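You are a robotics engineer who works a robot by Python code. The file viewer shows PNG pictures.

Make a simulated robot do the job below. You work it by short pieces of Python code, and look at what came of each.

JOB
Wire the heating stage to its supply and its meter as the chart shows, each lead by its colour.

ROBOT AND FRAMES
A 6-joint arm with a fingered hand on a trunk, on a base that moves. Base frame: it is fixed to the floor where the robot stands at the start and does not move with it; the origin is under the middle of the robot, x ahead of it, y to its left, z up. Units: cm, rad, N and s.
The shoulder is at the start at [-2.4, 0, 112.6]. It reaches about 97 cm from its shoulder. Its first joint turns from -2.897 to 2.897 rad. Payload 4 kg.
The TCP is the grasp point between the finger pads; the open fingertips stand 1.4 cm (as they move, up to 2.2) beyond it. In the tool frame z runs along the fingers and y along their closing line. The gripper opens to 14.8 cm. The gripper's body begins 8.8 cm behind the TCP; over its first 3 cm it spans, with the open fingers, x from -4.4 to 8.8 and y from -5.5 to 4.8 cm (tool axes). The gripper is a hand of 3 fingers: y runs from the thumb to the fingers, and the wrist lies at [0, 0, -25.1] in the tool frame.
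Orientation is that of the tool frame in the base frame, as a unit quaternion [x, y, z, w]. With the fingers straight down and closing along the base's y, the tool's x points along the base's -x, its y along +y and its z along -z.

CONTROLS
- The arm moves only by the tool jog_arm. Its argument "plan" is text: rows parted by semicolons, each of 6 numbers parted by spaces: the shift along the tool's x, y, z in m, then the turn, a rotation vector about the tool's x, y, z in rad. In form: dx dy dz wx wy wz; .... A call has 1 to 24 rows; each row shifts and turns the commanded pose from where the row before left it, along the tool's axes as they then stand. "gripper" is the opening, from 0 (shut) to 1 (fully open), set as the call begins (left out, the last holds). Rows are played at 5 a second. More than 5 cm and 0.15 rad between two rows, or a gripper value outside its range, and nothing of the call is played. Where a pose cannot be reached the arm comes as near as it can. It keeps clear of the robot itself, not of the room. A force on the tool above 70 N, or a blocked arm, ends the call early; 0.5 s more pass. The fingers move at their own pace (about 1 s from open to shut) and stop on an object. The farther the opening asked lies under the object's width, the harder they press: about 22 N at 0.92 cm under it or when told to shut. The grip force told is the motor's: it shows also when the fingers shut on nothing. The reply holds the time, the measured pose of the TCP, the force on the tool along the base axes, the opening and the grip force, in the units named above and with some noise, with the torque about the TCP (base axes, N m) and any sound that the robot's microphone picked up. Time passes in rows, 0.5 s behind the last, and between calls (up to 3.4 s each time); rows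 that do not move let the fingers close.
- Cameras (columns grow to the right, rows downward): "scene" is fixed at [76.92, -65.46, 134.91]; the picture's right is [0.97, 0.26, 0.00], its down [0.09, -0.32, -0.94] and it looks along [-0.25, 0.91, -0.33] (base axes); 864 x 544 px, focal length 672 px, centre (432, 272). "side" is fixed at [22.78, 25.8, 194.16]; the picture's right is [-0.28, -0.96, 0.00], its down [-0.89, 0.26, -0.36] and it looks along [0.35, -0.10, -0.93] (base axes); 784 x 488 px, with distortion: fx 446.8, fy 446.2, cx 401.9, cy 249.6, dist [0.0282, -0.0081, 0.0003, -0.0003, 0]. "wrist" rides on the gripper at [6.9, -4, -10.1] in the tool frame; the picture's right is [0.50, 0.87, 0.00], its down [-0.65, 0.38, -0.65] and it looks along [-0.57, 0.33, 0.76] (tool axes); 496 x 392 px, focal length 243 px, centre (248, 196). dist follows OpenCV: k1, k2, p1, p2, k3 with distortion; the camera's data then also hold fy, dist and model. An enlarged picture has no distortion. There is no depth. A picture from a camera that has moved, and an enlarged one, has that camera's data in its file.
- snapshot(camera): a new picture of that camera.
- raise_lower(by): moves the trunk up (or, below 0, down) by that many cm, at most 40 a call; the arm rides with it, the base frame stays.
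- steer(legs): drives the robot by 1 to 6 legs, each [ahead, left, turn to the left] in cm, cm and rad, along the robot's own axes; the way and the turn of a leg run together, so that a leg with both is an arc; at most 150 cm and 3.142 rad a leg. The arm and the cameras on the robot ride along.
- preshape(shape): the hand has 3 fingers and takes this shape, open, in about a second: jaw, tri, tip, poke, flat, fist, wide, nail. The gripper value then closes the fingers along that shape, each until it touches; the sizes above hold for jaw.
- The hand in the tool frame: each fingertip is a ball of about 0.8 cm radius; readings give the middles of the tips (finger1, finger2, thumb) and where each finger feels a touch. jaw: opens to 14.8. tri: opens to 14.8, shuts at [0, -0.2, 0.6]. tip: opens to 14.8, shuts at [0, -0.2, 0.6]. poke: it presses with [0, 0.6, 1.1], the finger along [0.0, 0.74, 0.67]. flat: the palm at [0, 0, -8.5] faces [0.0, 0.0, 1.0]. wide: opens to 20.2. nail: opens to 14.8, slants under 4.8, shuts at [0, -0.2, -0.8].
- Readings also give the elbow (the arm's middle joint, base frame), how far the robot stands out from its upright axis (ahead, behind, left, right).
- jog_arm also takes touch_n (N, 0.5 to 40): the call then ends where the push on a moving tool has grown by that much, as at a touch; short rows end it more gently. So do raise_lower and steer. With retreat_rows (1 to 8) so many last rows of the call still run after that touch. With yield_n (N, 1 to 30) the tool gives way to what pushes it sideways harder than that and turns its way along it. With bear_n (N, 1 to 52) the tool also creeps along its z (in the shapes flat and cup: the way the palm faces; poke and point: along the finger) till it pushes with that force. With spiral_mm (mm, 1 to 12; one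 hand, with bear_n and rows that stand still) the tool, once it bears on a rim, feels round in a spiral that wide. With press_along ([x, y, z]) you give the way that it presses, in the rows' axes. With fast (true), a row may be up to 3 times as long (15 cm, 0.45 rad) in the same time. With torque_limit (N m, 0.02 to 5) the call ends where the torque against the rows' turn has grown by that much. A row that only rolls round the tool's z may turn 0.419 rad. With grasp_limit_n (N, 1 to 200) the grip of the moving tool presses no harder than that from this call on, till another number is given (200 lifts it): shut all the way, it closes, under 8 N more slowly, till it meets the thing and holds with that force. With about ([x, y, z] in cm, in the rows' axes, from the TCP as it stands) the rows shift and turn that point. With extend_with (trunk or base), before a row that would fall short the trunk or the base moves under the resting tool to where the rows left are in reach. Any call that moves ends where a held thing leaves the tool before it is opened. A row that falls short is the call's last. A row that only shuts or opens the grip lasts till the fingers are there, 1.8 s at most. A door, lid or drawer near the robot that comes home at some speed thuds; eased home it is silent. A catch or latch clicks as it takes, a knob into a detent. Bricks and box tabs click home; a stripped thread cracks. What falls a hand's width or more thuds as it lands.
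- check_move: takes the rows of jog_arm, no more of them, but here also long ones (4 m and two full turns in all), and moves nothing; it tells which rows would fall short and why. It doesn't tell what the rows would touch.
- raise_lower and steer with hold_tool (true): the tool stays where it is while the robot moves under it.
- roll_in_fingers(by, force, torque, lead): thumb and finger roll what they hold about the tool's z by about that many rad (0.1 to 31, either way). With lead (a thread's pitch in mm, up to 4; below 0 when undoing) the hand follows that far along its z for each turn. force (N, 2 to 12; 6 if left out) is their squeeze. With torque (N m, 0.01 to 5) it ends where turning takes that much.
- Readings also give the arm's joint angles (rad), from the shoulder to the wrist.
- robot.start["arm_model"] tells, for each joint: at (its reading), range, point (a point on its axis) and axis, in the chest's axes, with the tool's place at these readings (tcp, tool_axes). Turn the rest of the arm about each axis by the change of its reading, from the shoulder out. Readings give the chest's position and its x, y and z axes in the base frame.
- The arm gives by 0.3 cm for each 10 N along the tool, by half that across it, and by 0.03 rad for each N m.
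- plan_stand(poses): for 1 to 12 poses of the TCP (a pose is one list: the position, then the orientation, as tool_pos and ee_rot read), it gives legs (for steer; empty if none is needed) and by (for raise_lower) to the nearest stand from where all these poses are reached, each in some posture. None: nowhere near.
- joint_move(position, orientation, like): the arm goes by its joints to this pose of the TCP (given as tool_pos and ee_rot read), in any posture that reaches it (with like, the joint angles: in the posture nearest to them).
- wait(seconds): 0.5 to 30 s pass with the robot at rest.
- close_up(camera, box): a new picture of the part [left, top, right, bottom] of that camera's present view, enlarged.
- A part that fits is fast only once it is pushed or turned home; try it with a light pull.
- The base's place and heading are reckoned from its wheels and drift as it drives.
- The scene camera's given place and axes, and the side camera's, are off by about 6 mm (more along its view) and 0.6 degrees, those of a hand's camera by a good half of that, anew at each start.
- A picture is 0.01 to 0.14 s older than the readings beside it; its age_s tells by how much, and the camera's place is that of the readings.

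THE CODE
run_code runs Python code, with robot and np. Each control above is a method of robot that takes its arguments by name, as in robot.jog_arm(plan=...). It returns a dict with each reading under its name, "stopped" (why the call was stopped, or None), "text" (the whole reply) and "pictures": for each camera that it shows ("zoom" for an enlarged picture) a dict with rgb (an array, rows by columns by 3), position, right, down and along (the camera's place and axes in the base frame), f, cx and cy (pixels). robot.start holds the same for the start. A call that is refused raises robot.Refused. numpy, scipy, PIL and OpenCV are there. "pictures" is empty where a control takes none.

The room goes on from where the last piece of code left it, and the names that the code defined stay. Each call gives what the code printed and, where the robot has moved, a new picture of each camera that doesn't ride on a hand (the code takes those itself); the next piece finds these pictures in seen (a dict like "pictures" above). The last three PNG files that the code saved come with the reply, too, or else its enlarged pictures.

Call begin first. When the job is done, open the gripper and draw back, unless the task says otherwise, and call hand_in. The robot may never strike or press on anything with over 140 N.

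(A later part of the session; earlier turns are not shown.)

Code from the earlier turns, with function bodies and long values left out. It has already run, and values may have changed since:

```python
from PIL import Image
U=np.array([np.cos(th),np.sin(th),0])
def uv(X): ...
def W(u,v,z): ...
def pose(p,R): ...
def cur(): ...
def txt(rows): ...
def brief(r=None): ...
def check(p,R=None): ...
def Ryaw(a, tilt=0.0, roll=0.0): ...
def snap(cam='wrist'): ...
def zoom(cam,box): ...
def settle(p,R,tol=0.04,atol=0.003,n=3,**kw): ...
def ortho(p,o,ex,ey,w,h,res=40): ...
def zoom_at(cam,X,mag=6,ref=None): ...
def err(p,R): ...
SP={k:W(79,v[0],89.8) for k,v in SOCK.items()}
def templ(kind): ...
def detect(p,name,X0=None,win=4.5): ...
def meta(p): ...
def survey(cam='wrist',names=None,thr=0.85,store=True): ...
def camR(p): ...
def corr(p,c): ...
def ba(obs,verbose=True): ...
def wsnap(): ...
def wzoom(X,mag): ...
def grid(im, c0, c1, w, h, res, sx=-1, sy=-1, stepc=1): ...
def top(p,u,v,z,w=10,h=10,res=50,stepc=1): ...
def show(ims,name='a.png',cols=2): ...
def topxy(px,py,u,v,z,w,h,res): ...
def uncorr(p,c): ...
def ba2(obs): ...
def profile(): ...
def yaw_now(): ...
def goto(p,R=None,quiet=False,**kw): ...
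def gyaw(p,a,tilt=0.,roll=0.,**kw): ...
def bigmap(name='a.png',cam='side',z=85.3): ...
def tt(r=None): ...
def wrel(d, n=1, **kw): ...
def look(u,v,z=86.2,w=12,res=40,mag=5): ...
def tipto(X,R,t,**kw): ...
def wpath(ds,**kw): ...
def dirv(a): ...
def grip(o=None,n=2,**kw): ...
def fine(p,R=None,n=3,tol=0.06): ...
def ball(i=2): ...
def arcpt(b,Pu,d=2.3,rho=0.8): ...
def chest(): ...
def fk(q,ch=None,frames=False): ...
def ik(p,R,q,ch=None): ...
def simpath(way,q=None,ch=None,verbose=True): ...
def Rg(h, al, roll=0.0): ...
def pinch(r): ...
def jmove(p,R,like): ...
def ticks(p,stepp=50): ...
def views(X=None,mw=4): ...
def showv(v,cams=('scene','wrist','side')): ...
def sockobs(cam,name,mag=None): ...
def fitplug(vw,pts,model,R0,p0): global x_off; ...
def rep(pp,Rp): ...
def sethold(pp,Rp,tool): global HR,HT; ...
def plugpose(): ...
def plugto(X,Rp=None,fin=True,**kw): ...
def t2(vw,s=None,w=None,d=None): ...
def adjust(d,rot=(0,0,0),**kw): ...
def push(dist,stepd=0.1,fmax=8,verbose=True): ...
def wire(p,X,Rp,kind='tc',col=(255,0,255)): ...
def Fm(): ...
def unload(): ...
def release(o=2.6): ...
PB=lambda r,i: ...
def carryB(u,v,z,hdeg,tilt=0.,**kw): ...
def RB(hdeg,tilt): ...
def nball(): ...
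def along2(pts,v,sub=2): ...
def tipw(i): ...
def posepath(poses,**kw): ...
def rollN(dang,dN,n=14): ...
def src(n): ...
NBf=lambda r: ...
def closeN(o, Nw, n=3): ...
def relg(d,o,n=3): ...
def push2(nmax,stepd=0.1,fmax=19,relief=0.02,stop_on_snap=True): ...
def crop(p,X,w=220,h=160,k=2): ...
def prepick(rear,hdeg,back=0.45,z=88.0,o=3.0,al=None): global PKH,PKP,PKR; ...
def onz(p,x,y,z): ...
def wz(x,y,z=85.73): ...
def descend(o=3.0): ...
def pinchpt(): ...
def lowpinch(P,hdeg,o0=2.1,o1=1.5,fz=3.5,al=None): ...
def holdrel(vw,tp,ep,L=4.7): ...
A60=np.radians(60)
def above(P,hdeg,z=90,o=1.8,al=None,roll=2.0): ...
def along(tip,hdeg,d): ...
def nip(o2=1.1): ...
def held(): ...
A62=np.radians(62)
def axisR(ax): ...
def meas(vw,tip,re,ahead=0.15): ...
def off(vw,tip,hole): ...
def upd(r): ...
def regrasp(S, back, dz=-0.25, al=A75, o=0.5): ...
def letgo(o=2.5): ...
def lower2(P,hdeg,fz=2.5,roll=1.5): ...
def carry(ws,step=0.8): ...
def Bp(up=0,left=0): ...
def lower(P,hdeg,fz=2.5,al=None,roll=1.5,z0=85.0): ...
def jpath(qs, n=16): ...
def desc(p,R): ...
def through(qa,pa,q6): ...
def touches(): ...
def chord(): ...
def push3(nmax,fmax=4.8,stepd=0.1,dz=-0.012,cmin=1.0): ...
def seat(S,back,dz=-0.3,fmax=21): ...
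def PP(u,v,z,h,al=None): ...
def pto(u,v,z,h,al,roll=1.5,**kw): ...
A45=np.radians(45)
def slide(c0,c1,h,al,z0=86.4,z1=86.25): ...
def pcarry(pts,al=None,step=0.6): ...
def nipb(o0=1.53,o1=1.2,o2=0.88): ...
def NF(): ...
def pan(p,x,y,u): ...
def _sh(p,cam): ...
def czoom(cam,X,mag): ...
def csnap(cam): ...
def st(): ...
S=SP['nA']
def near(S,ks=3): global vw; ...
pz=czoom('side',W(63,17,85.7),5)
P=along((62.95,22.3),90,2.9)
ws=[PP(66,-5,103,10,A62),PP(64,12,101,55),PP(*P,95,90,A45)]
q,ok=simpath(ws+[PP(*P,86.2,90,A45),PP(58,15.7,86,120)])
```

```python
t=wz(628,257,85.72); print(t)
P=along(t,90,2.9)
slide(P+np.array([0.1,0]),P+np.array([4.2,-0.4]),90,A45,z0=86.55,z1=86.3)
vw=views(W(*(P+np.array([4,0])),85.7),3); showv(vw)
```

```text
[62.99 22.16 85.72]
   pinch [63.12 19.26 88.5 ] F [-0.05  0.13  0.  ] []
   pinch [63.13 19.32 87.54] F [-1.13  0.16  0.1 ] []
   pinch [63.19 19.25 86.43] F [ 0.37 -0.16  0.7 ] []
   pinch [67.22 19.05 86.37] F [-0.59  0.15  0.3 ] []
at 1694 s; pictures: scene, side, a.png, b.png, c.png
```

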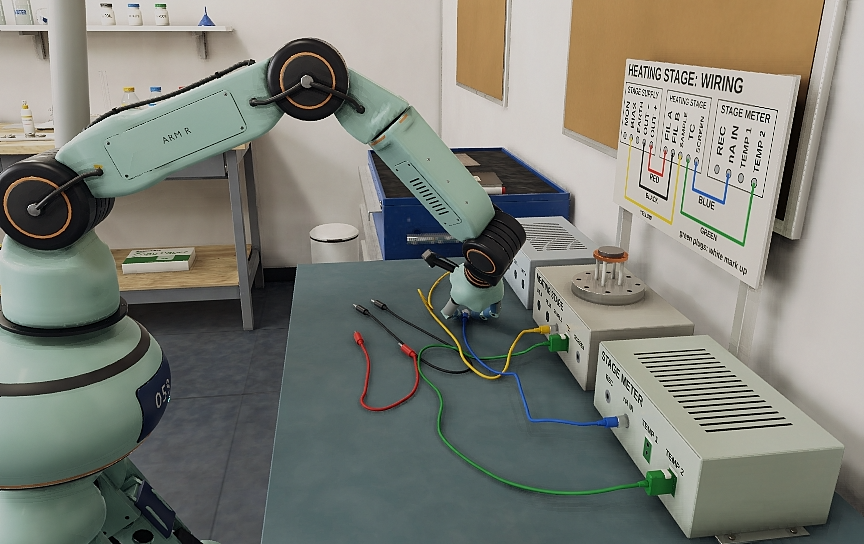

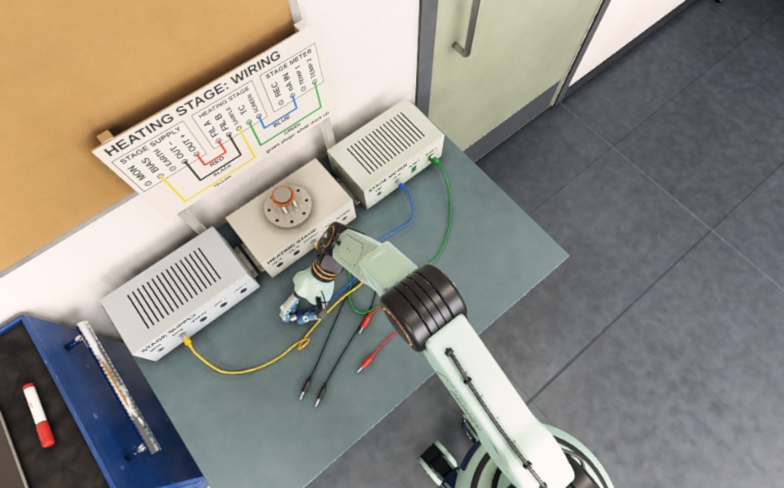

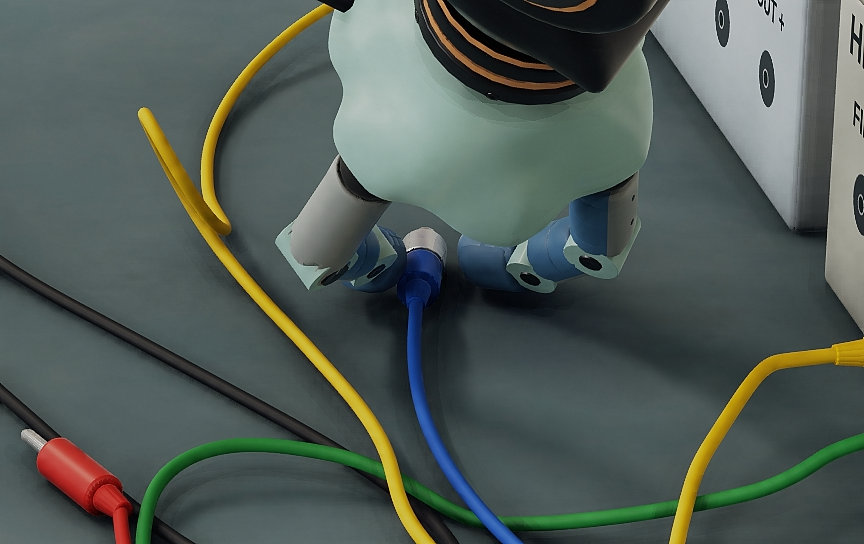

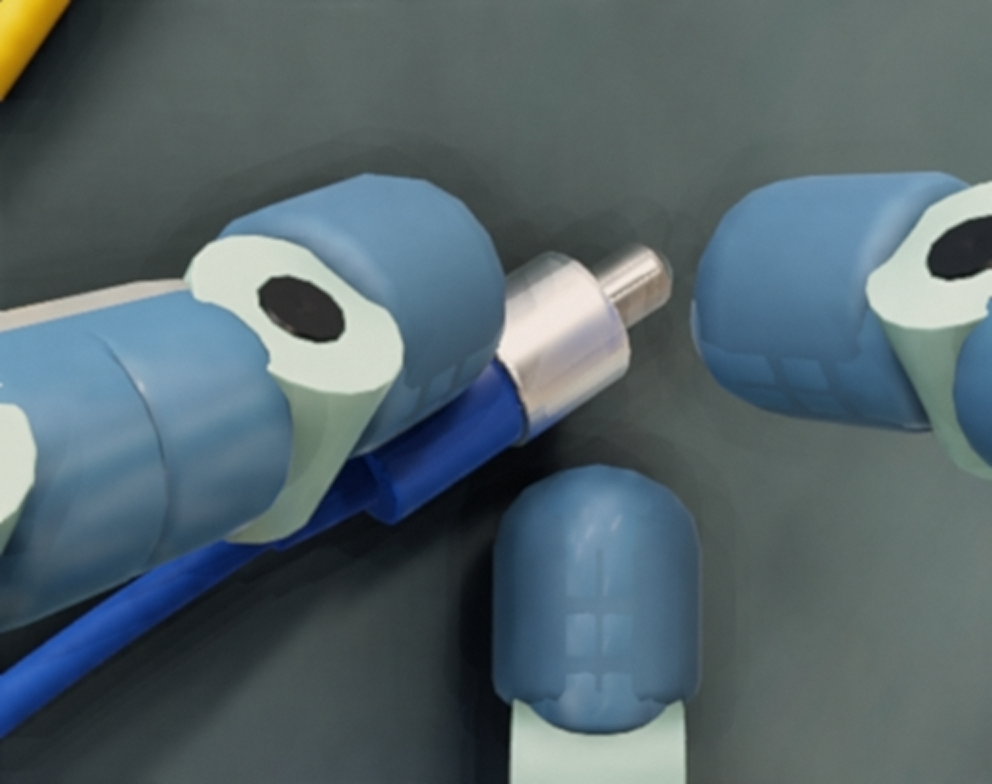

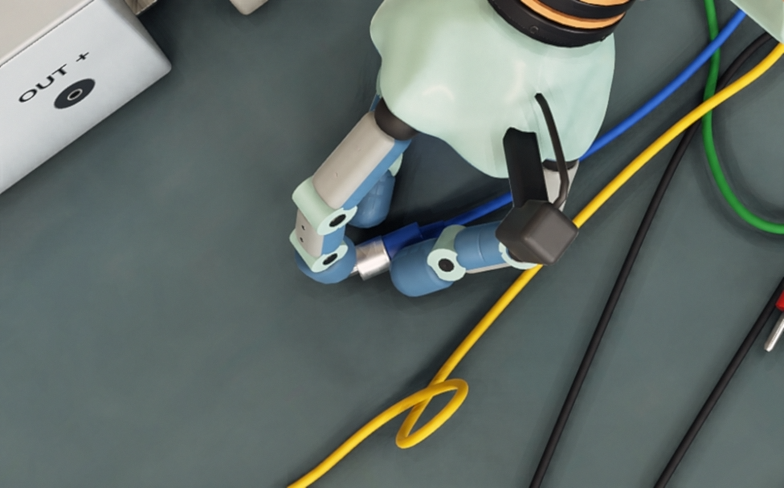

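```python
show([top(vw['side'],60,16,85.23,14,10,50),top(vw['scene'],60,16,85.23,14,10,50)],'d.png')
t=wz(655,268,85.72); r_=onz(vw['scene'],416,300,85.68); r2=wz(268,530,85.66); print(t,r_,r2)
hd=np.degrees(np.arctan2(*(t-r2)[[1,0]])); print(hd)
P=along(t,hd,3.1); print(P)
pto(*P,86.55,hd,A45,step=0.2,astep=0.03,touch_n=4)
relg((0,0,0),1.8,2)
lower2(P,hd); st()
relg((0,0,-0.05),1.42,2); st()
wrel((0,0,0.5),4); st()
grip(1.1,3); st()
wrel((0,0,1.0),4); st()
```

```text
[67.39 21.48 85.72] [66.22 17.37 85.68] [66.22 16.76 85.66]
76.04227586560859
[66.64 18.47]
   pinch [66.54 18.23 86.53] F [ 1.13 -0.16  0.5 ] []
uvz [66.61 18.35 87.6 ] F [-0.28 -0.01  0.24] | wrist_torque: [0.0, 0.0, 0.02] | opening: 1.7 | finger_force: 0.0 | fingertips: [[1.39, 0.82, 0.51], [-1.39, 0.8, 0.56], [0.04, -1.65, 0.6]]
    [array([67.02, 19.8 , 88.38]), array([67.89, 17.86, 86.59]), array([65.15, 18.58, 86.66])]
uvz [66.78 18.51 86.96] F [0.54 0.6  3.72] | wrist_torque: [0.05, -0.02, 0.02] | opening: 1.81 | finger_force: 0.1 | fingertips: [[1.35, 0.82, 0.6], [-1.32, 0.89, 0.54], [0.01, -1.74, 0.6]] | touch: [-, [-2.11, 0.85, 1.08], [-0.5, -1.77, 1.5]]
down [array([67.18, 19.85, 87.91]), array([68.16, 18.21, 86.04]), array([65.29, 18.89, 85.95])]
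chord 3.10 NF 2.95 ff 0.1 f1 [1.35, 0.82, 0.6] ['touch: [-, [-2.11, 0.85, 1.08], [-0.5, -1.77, 1.5]]']
uvz [66.73 18.6  86.77] F [0.2  0.46 0.  ] | wrist_torque: [0.0, -0.02, 0.03] | opening: 1.7 | finger_force: 2.8 | fingertips: [[0.92, 0.54, 0.3], [-1.29, 0.69, 0.5], [-0.04, -1.47, 0.52]] | touch: [-, [-0.99, 0.05, 0.5], [-0.38, -1.08, 0.58]]
    [array([66.97, 19.42, 87.47]), array([67.9 , 18.27, 85.82]), array([65.49, 18.9 , 85.88])]
chord 1.29 NF 2.50 ff 2.8 f1 [0.92, 0.54, 0.3] ['touch: [-, [-0.99, 0.05, 0.5], [-0.38, -1.08, 0.58]]']
chord 1.43 NF 2.50 ff 3.3 f1 [1.02, 0.6, 0.26] ['touch: [-, [-1.01, 0.28, 0.68], [-0.44, -1.03, 0.64]]']
chord 1.24 NF 2.33 ff 3.9 f1 [0.61, 0.4, 0.21] ['touch: [-, [-0.9, 0.19, 0.64], [-0.38, -0.93, 0.52]]']
chord 1.19 NF 2.33 ff 5.0 f1 [0.73, 0.31, 0.18] ['touch: [-, [-0.91, 0.08, 0.66], [-0.45, -1.02, 0.62]]']
at 1710 s; pictures: scene, side, d.png
```

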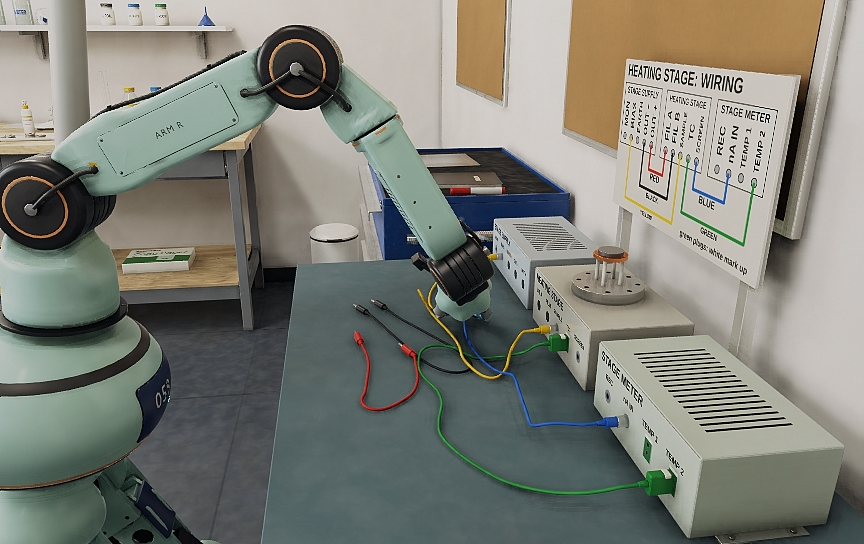

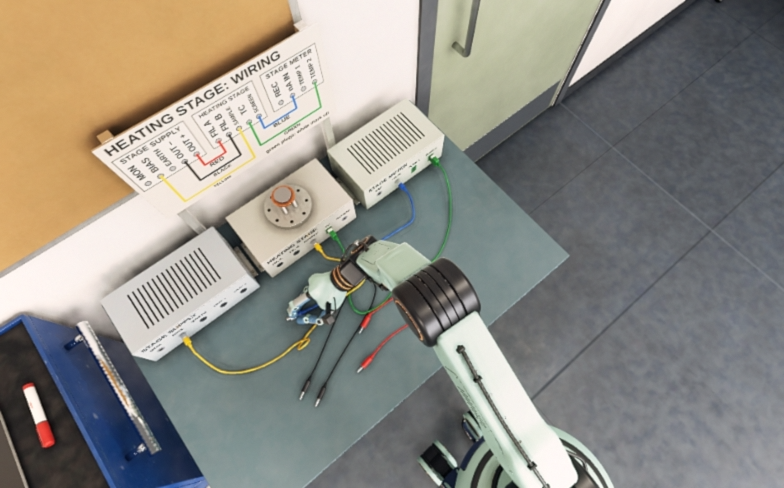

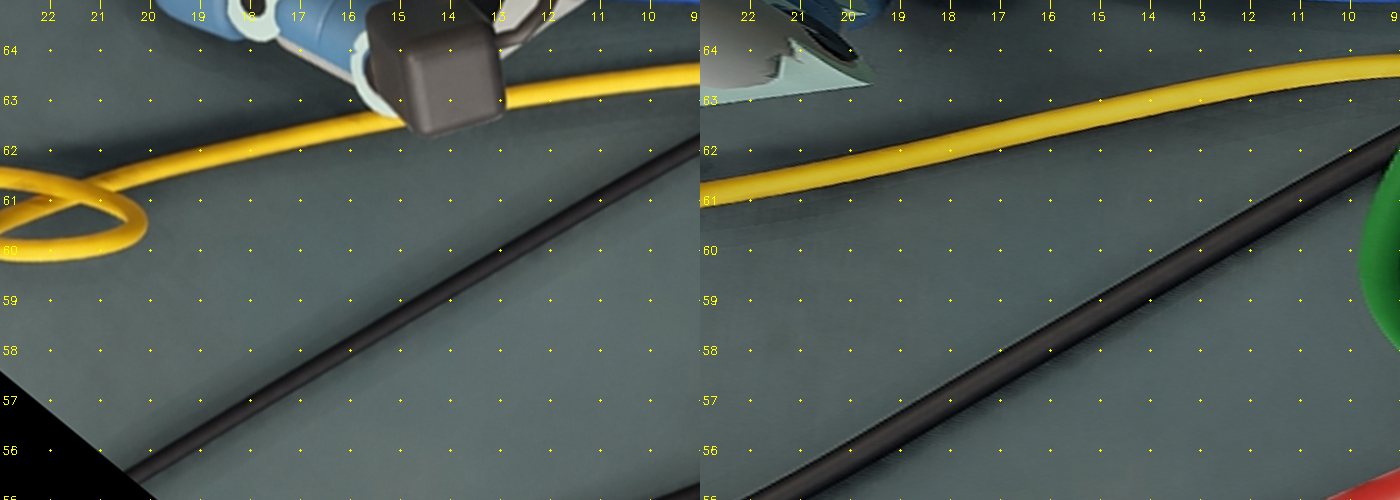

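```python
ok=pcarry([(64.5,16,88.0,88),(61,15,88.0,108),(57.85,16.35,87.4,120)],step=0.6); st()
vw=views(W(57.85,16.35,86),3); showv(vw)
```

```text
uvz [64.8  15.96 88.75] F [ 0.41 -0.07 -0.3 ] | wrist_torque: [-0.01, -0.03, -0.03] | opening: 1.54 | finger_force: 4.8 | fingertips: [[0.73, 0.31, 0.18], [-1.13, 0.63, 0.46], [0.01, -1.4, 0.5]] | touch: [-, [-0.89, 0.12, 0.55], [-0.46, -1.0, 0.65]]
uvz [60.96 15.05 88.88] F [ 0.05 -0.13 -0.9 ] | wrist_torque: [-0.01, 0.01, -0.03] | opening: 1.55 | finger_force: 4.5 | fingertips: [[0.79, 0.51, 0.32], [-1.21, 0.77, 0.53], [0.01, -1.4, 0.5]] | touch: [-, [-0.86, 0.14, 0.66], [-0.36, -0.98, 0.58]]
uvz [57.88 16.37 88.29] F [ 0.55  0.52 -0.7 ] | wrist_torque: [-0.03, 0.01, 0.03] | opening: 1.34 | finger_force: 3.0 | fingertips: [[0.83, 0.48, 0.37], [-1.27, 0.71, 0.41], [0.0, -1.38, 0.57]] | touch: [-, [-0.97, 0.04, 0.59], [-0.41, -0.96, 0.64]]
chord 1.15 NF 2.45 ff 3.0 f1 [0.83, 0.48, 0.37] ['touch: [-, [-0.97, 0.04, 0.59], [-0.41, -0.96, 0.64]]']
at 1715 s; pictures: scene, side, a.png, b.png, c.png
```

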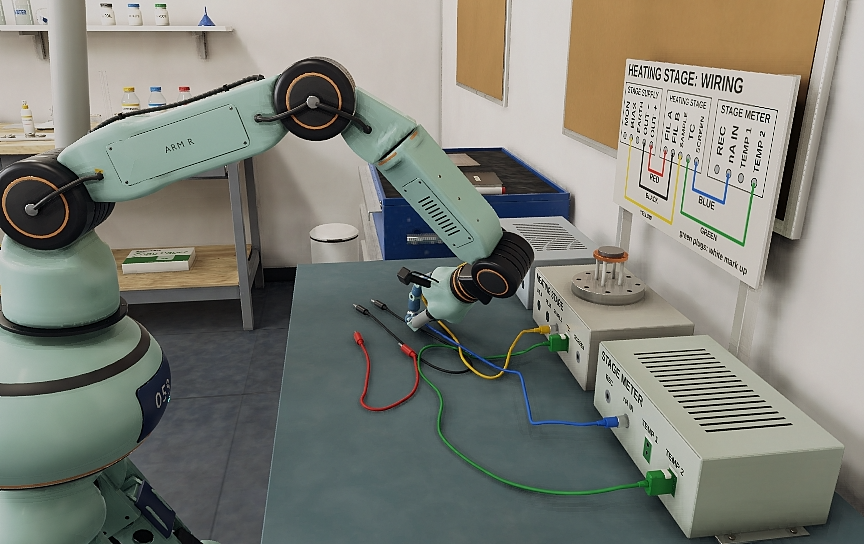

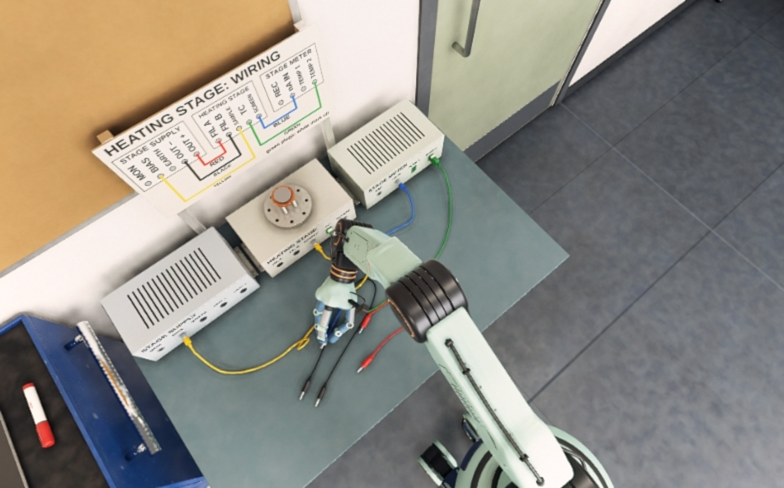

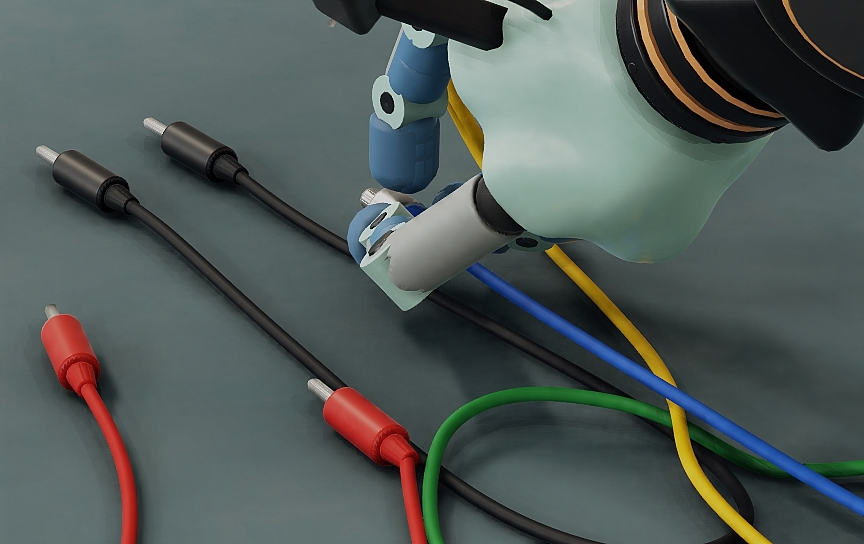

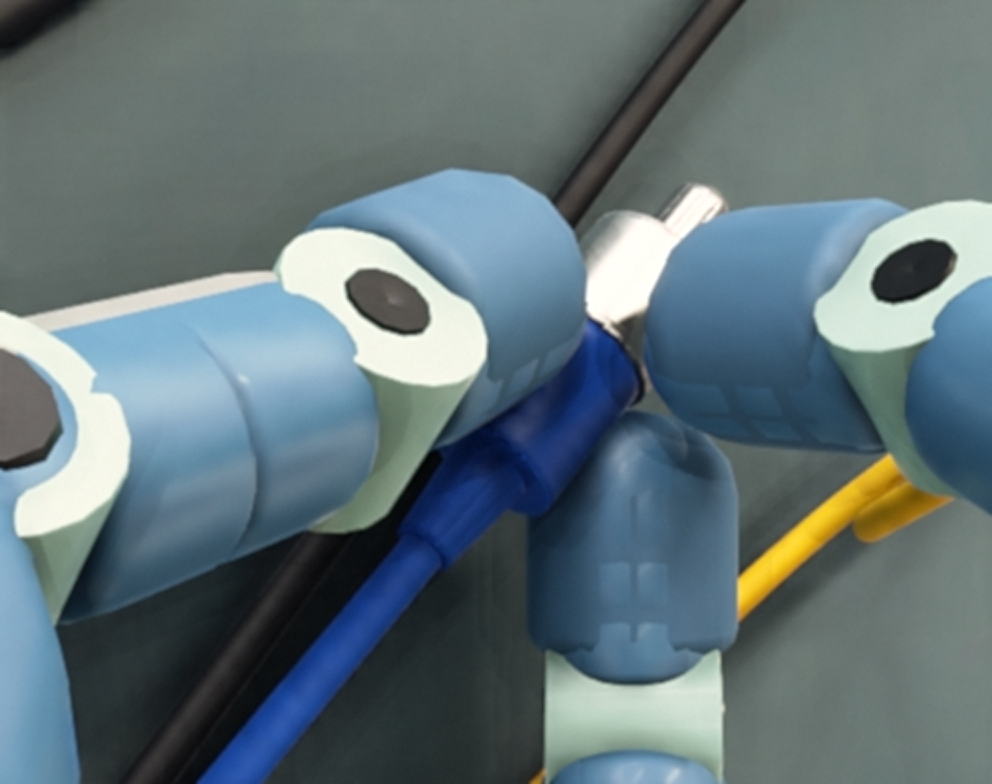

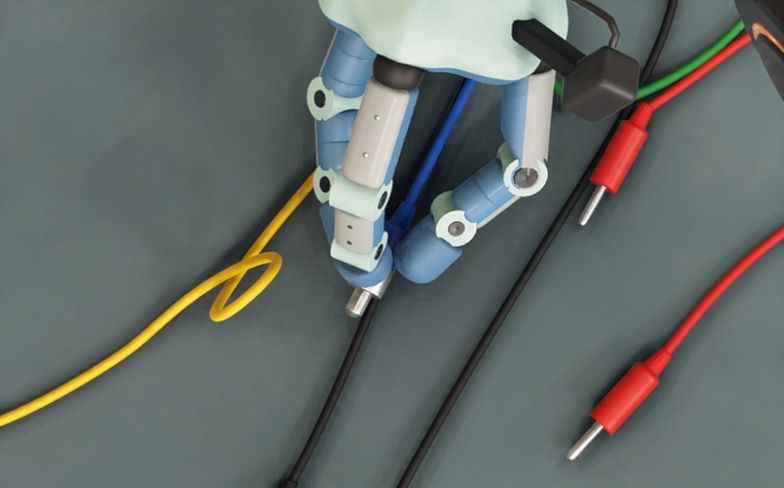

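```python
def oncord(g0,g1,tip,re,zc=85.22):
    G0,G1=wz(*g0,zc)[:2],wz(*g1,zc)[:2]; e=(G1-G0)/np.linalg.norm(G1-G0); nrm=np.array([-e[1],e[0]])
    pc=(tipw(1)+tipw(2))/2; zt=pc[2]-0.45
    tp=wz(*tip,zt); rp=wz(*re,zt)
    print('cord',G0,G1,'heading %.1f'%np.degrees(np.arctan2(e[1],e[0])),'plug heading %.1f'%np.degrees(np.arctan2(*(tp-rp)[[1,0]])))
    print('lateral pinch %.2f tip %.2f relief %.2f'%((pc[:2]-G0)@nrm,(tp[:2]-G0)@nrm,(rp[:2]-G0)@nrm),'pinch from tip %.2f'%np.linalg.norm(tp[:2]-pc[:2]),pc)
    return -((pc[:2]-G0)@nrm)*nrm,e,pc
def cage(dxy,pc,zrest=86.68,o0=1.75,fwd=(0,0)):
    wrel((dxy[0],dxy[1],zrest-pc[2]),5,touch_n=2.5); st()
    relg((0,0,-0.25),o0,2)
    wrel((fwd[0],fwd[1],-0.25),3,touch_n=2.5)
    for i in range(8):
        wrel((0,0,-0.11),2); F=Fm(); z=(tipw(1)[2]+tipw(2)[2])/2; print(F,round(z,2))
        if F[2]>2.0 or z<85.72: break
    st()
dxy,e,pc=oncord((305,560),(575,200),(703,200),(423,550))
cage(dxy,pc)
vw=views(W(57.85,16.35,86),3); showv(vw)
```

```text
cord [58.9  14.26] [56.31 18.64] heading 120.5 plug heading 116.8
lateral pinch -0.21 tip -0.22 relief 0.10 pinch from tip 2.78 [57.89 16.37 87.42]
chord 1.15 NF 2.48 ff 4.0 f1 [0.85, 0.49, 0.36] ['touch: [-, [-1.01, 0.05, 0.69], [-0.44, -0.95, 0.64]]']
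uvz [57.83 16.16 87.25] F [-0.17 -0.14 -0.2 ] | wrist_torque: [-0.02, -0.03, 0.02] | opening: 1.63 | finger_force: 0.0 | fingertips: [[1.01, 0.57, 0.44], [-1.3, 0.86, 0.6], [-0.05, -1.58, 0.63]] | touch: [-, -, [-0.49, -0.94, 0.65]]
    [array([57.33, 17.06, 87.95]), array([58.98, 16.92, 86.3 ]), array([56.63, 15.52, 86.24])]
[-0.98  0.12  1.35] 85.82
[0.2  1.05 3.51] 85.91
chord 2.29 NF 2.65 ff 0.0 f1 [1.01, 0.57, 0.44] ['touch: [-, [-1.62, 0.4, 0.89], [-0.5, -1.54, 1.36]]']
at 1721 s; pictures: scene, side, a.png, b.png, c.png
```

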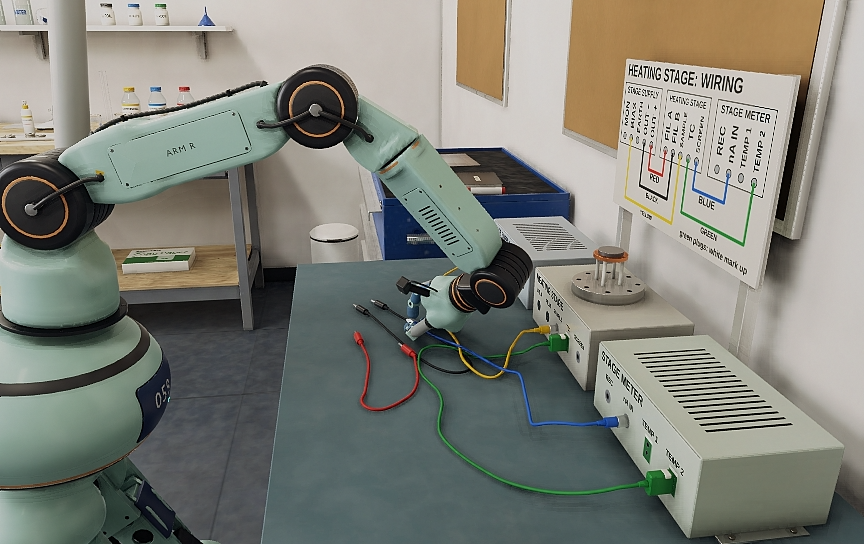

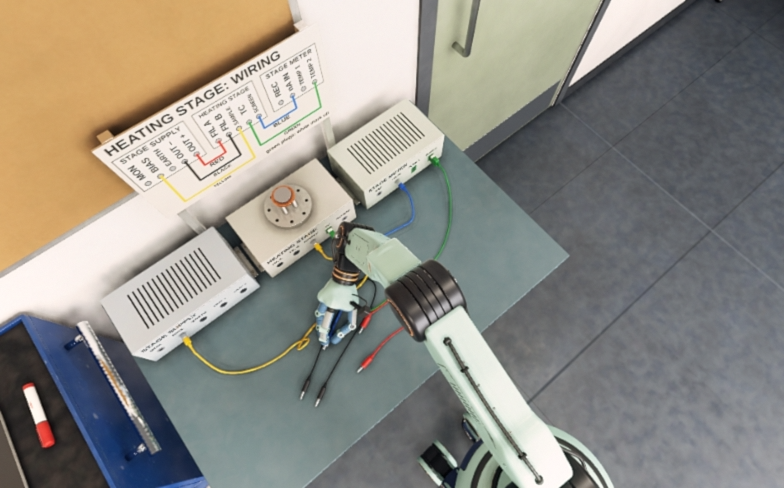

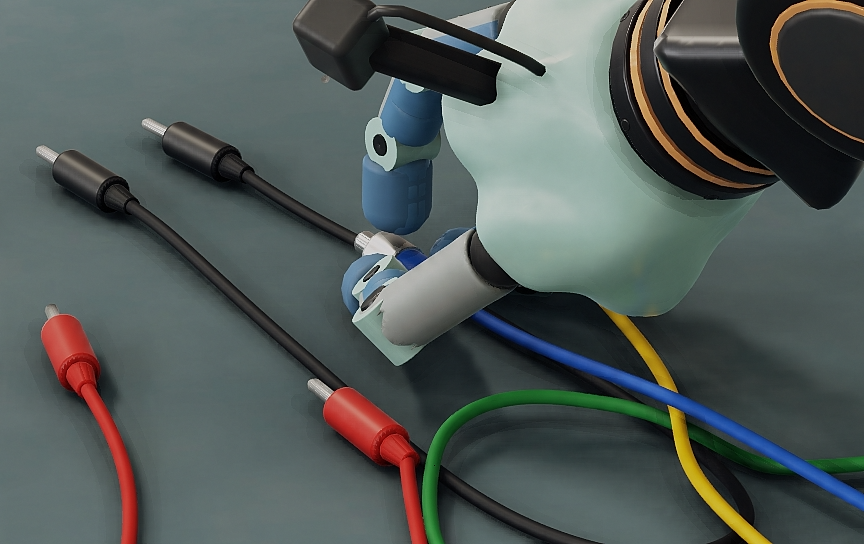

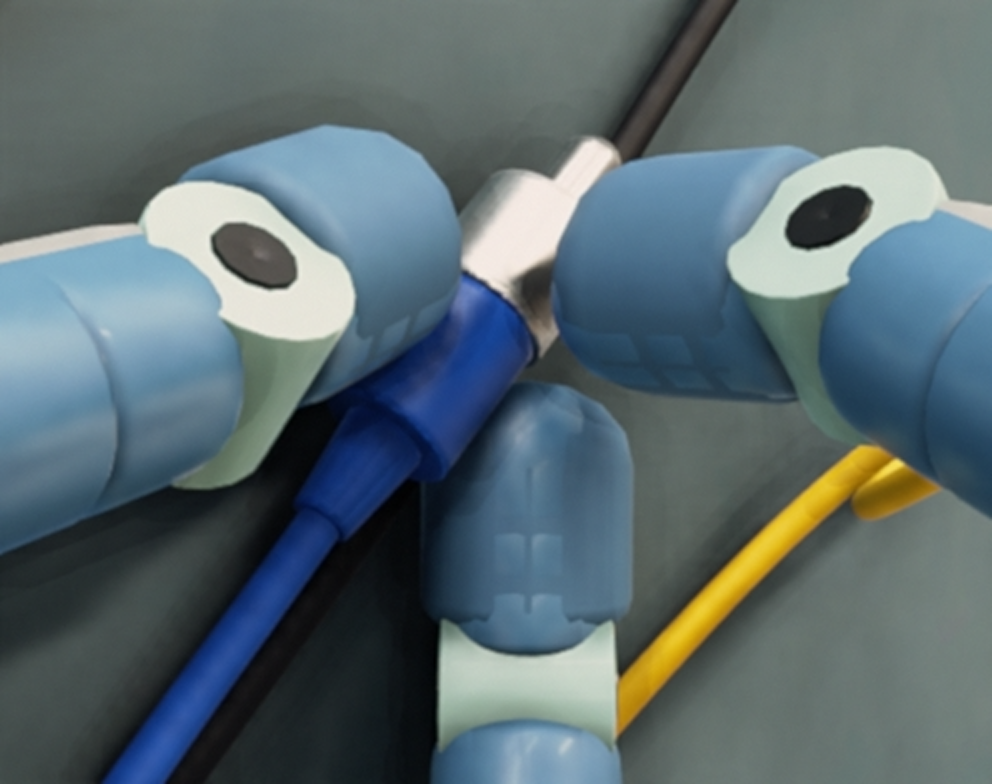

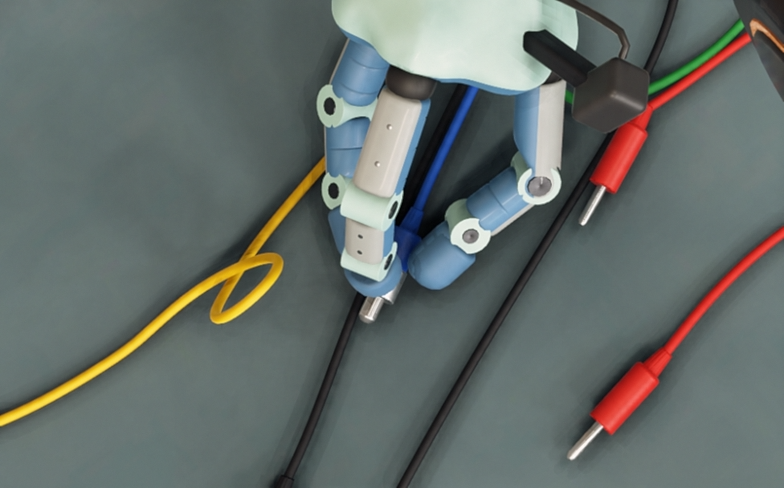

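```python
X,e_=t2(vw,s=(359,241),w=(600,153),d=(367,318)); print(uv(X),e_)
X,e_=t2(vw,w=(320,520),d=(416,211)); print(uv(X),e_)
print([tipw(i) for i in range(3)])
print('cord',wz(630,148,85.22),wz(260,660,85.22),onz(vw['side'],350,320,85.22),onz(vw['side'],432,165,85.22))
```

```text
[56.08 18.73 85.92] [0.15, 0.2, 0.14]
[58.63 14.78 85.01] [0.03, 0.03]
[array([57.21, 17.14, 87.49]), array([58.87, 16.88, 85.9 ]), array([56.57, 15.57, 85.92])]
cord [56.16 19.72 85.22] [59.46 13.67 85.22] [56.73 19.39 85.22] [59.71 13.17 85.22]
at 1721 s; pictures: none, as the robot has not moved
```

```python
relg((0,0,-0.03),1.38,2); st()
wrel((0,0,0.4),3); st()
grip(1.03,3); st()
wrel((0,0,0.6),3); st()
grip(0.7,3); st()
vw=views(None,3); showv(vw)
```

```text
uvz [57.77 16.11 86.71] F [-1.26 -0.66  2.2 ] | wrist_torque: [-0.02, 0.0, 0.0] | opening: 1.28 | finger_force: 2.5 | fingertips: [[0.79, 0.52, 0.36], [-1.05, 0.97, 0.5], [0.0, -1.27, 0.57]] | touch: [-, [-0.84, 0.41, 0.55], [-0.36, -1.13, 0.94]]
    [array([57.42, 16.88, 87.27]), array([58.86, 16.93, 86.04]), array([56.75, 15.65, 85.89])]
chord 1.66 NF 2.47 ff 2.5 f1 [0.79, 0.52, 0.36] ['touch: [-, [-0.84, 0.41, 0.55], [-0.36, -1.13, 0.94]]']
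chord 1.25 NF 2.64 ff 0.6 f1 [1.13, 0.6, 0.47] ['touch: [-, [-0.98, 0.09, 0.69], [-0.38, -1.0, 0.57]]']
chord 1.23 NF 2.51 ff 3.1 f1 [0.79, 0.35, 0.38] ['touch: [-, [-0.86, 0.23, 0.75], [-0.31, -0.86, 0.63]]']
chord 1.31 NF 2.50 ff 3.0 f1 [0.79, 0.35, 0.38] ['touch: [-, [-0.91, 0.19, 0.69], [-0.26, -0.94, 0.59]]']
chord 1.25 NF 2.25 ff 7.8 f1 [0.32, 0.19, 0.23] ['touch: [[0.11, 0.03, 0.83], [-0.89, 0.16, 0.62], [-0.26, -0.92, 0.61]]']
at 1726 s; pictures: scene, side, a.png, b.png, c.png
```

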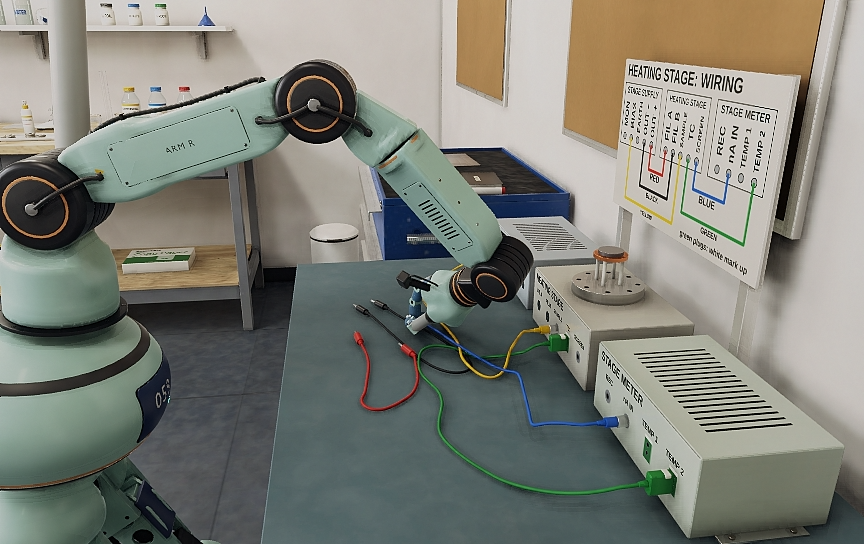

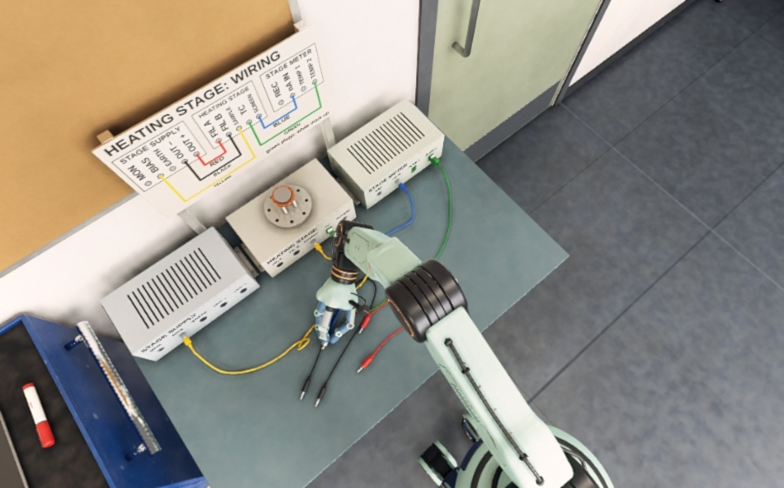

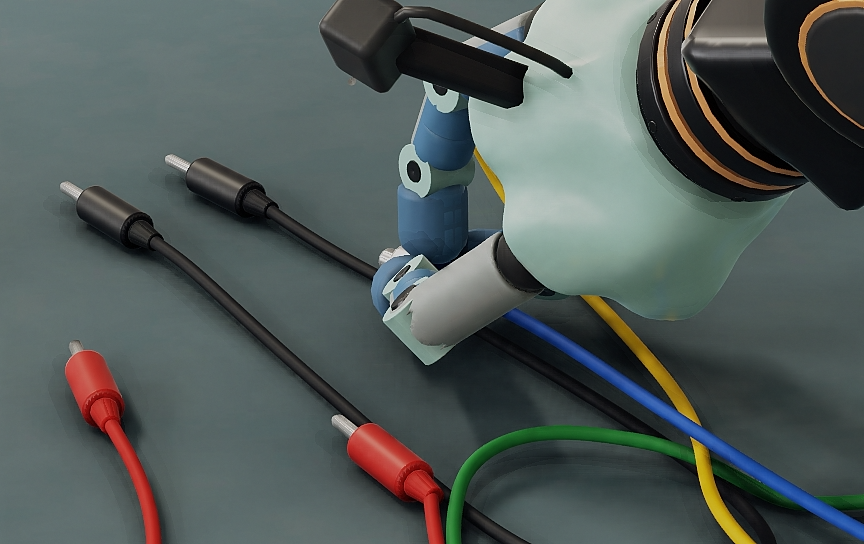

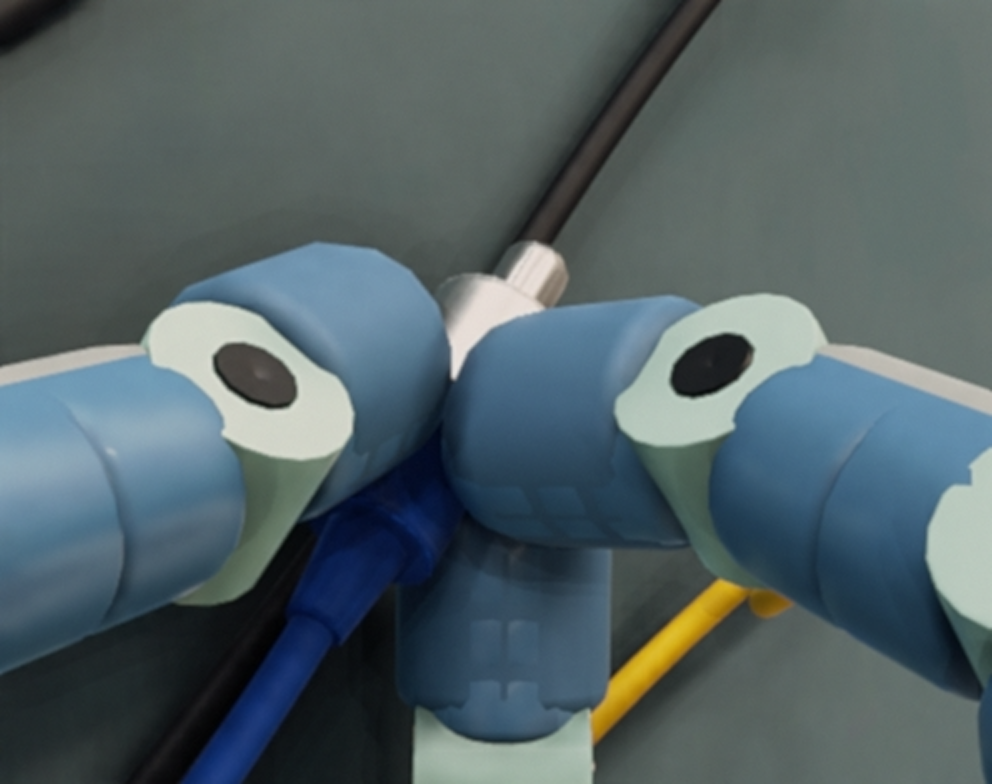

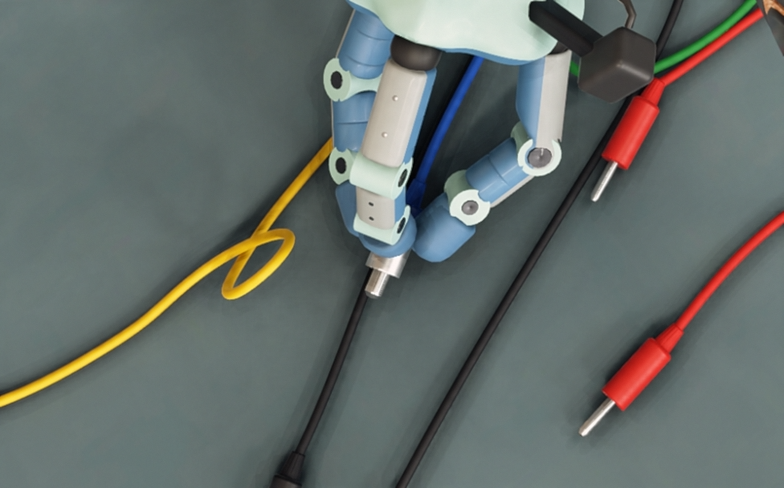

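```python
S=SP['SCREEN']; print(uv(S))
pts=[(59,15,91.5,112),(63,11,93,85),(67,4,93.5,48),(70,-2,93,15),(71,-5,90.3,0)]
q,ok=simpath([PP(*p,al=A60) for p in pts])
ok=ok and pcarry(pts,al=A60,step=0.8); st()
vw=views(); showv(vw)
```

```text
[79.31 -5.04 88.84]
[59.03 14.93 92.53] q [ 0.13  0.94  1.37 -2.27 -1.48  1.65] maxstep 0.06 min|q6| 1.46 
[62.99 10.92 94.03] q [ 0.24  0.81  1.6  -1.99 -1.25  1.67] maxstep 0.06 min|q6| 1.25 
[66.95  3.94 94.53] q [ 0.32  0.68  1.92 -1.42 -0.96  1.54] maxstep 0.09 min|q6| 0.96 
[69.93 -2.02 94.03] q [ 0.24  0.63  2.08 -0.65 -0.8   1.29] maxstep 0.12 min|q6| 0.80 
[70.92 -5.   91.33] q [ 0.18  0.7   2.07 -0.24 -0.8   1.14] maxstep 0.14 min|q6| 0.80 
uvz [58.87 14.85 92.15] F [ 0.62 -0.59 -1.  ] | wrist_torque: [0.0, 0.01, -0.03] | opening: 1.16 | finger_force: 5.0 | fingertips: [[0.49, 0.31, 0.34], [-1.12, 0.71, 0.67], [0.03, -1.3, 0.54]] | touch: [-, [-0.95, 0.23, 0.71], [-0.45, -0.9, 0.59]]
uvz [63.07 10.93 93.94] F [-0.49 -0.12 -0.2 ] | wrist_torque: [-0.01, -0.06, 0.01] | opening: 1.24 | finger_force: 5.0 | fingertips: [[0.53, 0.23, 0.23], [-1.12, 0.71, 0.67], [0.03, -1.3, 0.54]] | touch: [-, [-0.87, 0.19, 0.64], [-0.38, -0.86, 0.62]]
uvz [67.03  3.96 94.24] F [ 0.01 -0.22 -0.3 ] | wrist_torque: [0.01, 0.0, 0.0] | opening: 1.24 | finger_force: 6.1 | fingertips: [[0.53, 0.23, 0.23], [-1.11, 0.82, 0.52], [0.03, -1.3, 0.54]] | touch: [-, [-0.88, 0.25, 0.57], [-0.3, -0.92, 0.64]]
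uvz [69.67 -2.25 93.93] F [ 0.89  0.05 -0.1 ] | wrist_torque: [0.0, 0.01, 0.01] | opening: 1.14 | finger_force: 4.4 | fingertips: [[0.35, 0.23, 0.2], [-0.92, 0.76, 0.43], [-0.01, -1.34, 0.6]] | touch: [-, [-0.79, 0.19, 0.56], [-0.37, -1.06, 0.74]]
uvz [70.89 -4.91 90.98] F [ 0.46 -0.2   0.1 ] | wrist_torque: [0.01, 0.0, -0.02] | opening: 1.14 | finger_force: 4.8 | fingertips: [[0.49, 0.3, 0.16], [-0.92, 0.76, 0.43], [-0.01, -1.34, 0.6]] | touch: [-, [-0.92, 0.08, 0.59], [-0.46, -0.99, 0.64]]
chord 1.17 NF 2.29 ff 4.8 f1 [0.49, 0.3, 0.16] ['touch: [-, [-0.92, 0.08, 0.59], [-0.46, -0.99, 0.64]]']
at 1739 s; pictures: scene, side, a.png, b.png, c.png
```

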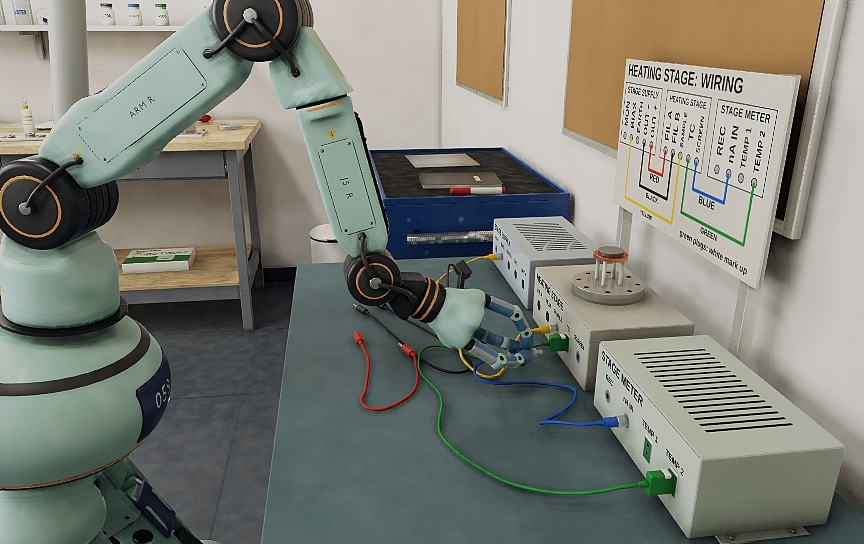

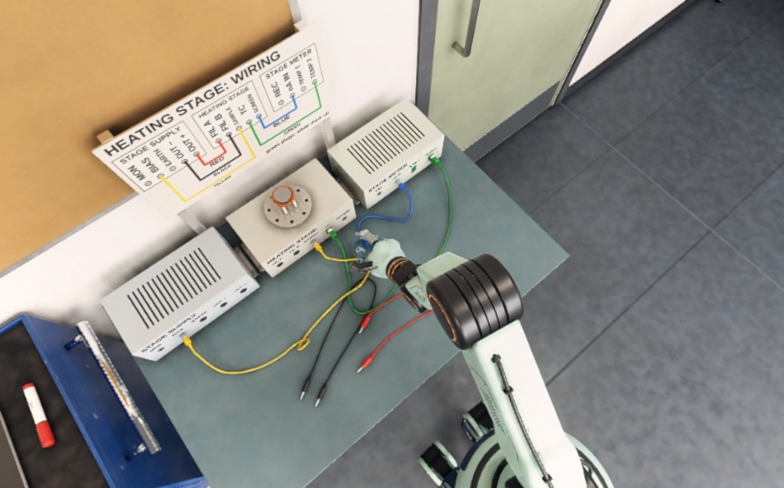

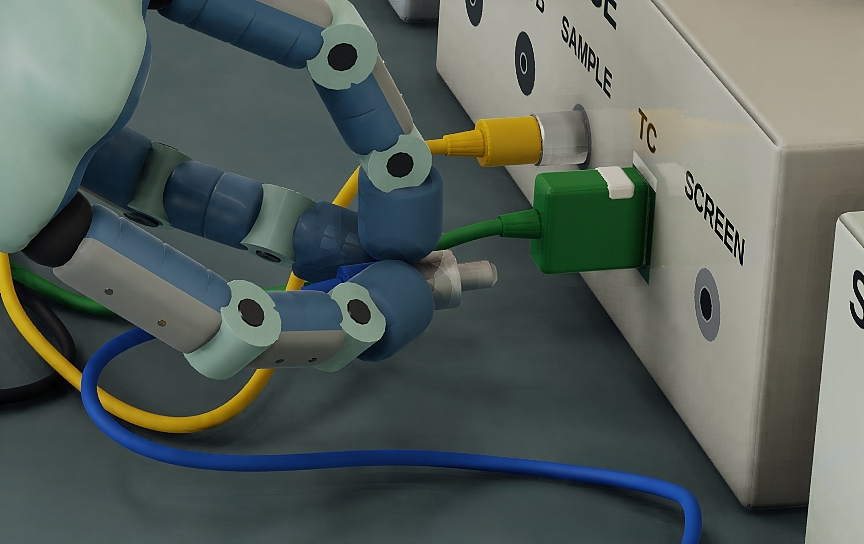

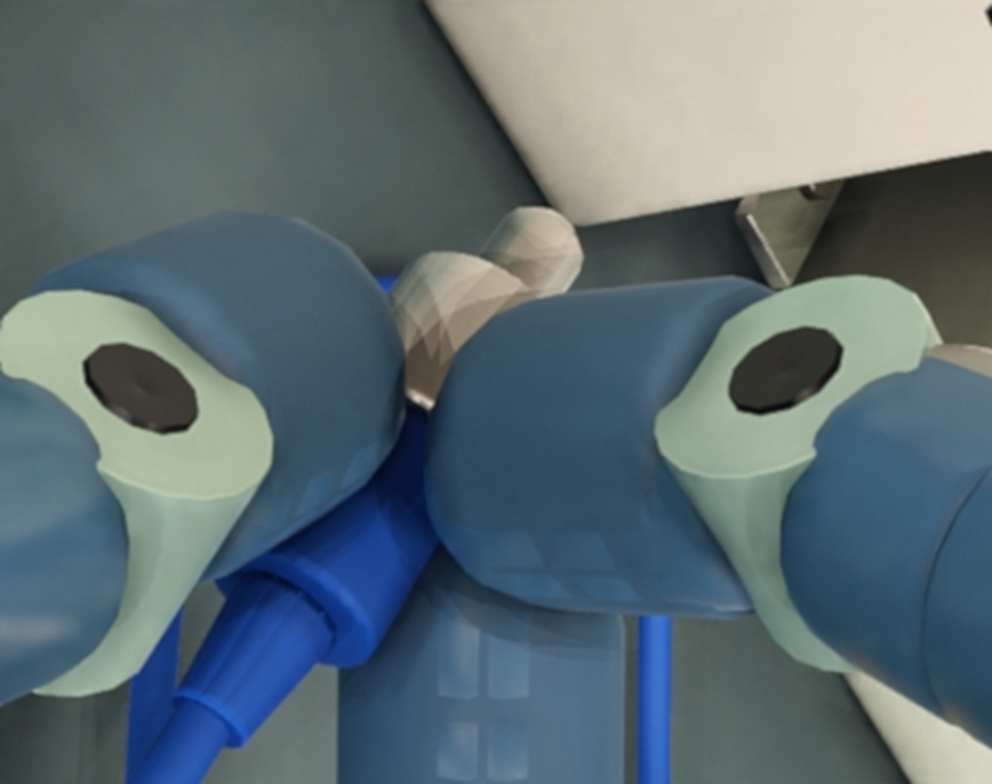

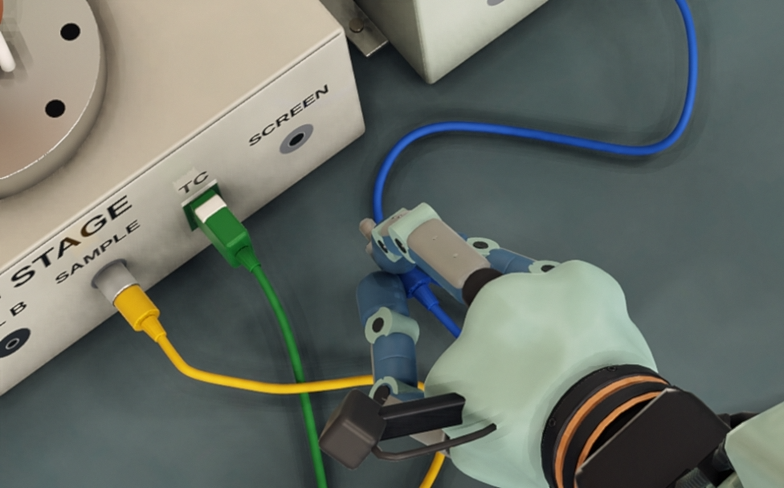

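```python
meas(vw,dict(s=(495,273),w=(548,240),d=(364,223)),dict(w=(210,717),d=(435,307)))
print(uv(t2(vw,w=(548,240),d=(364,223))[0]),uv(t2(vw,s=(495,273),w=(548,240))[0]),uv(t2(vw,s=(495,273),d=(364,223))[0]))
print('hole',uv(t2(vw,s=(707,304),d=(296,139))[0]))
```

```text
tip [73.82 -4.72 89.96] [0.07, 0.06, 0.07] re [68.93 -4.65 89.79] [0.07, 0.07] L 4.89
tip [73.97 -4.73 89.96] rot(u,v,z) deg [ 0.   -2.   -0.93]
[73.7  -4.67 90.07] [73.84 -4.78 89.97] [73.85 -4.68 89.93]
hole [79.31 -5.02 88.84]
at 1739 s; pictures: none, as the robot has not moved
```

```python
plugto(S-2.5*U,Bp(0),fin=False,step=0.4,astep=0.03,quiet=True,touch_n=4)
plugto(S-0.45*U,Bp(0),step=0.25,astep=0.03,quiet=True,touch_n=3); tt(); st(); print(desc(*cur()))
near(S)
```

```text
uvz [75.82 -5.4  90.01] F [-1.04  0.12  0.1 ] | wrist_torque: [0.0, 0.01, -0.05] | opening: 1.2 | finger_force: 5.3 | fingertips: [[0.49, 0.3, 0.16], [-1.08, 0.67, 0.49], [-0.01, -1.34, 0.6]] | touch: [-, [-0.89, -0.01, 0.59], [-0.4, -0.95, 0.64]]
chord 1.06 NF 2.28 ff 5.3 f1 [0.49, 0.3, 0.16] ['touch: [-, [-0.89, -0.01, 0.59], [-0.4, -0.95, 0.64]]']
(array([75.82, -5.4 , 90.01]), 2, 58)
at 1745 s; pictures: scene, side, a.png, b.png, c.png
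```

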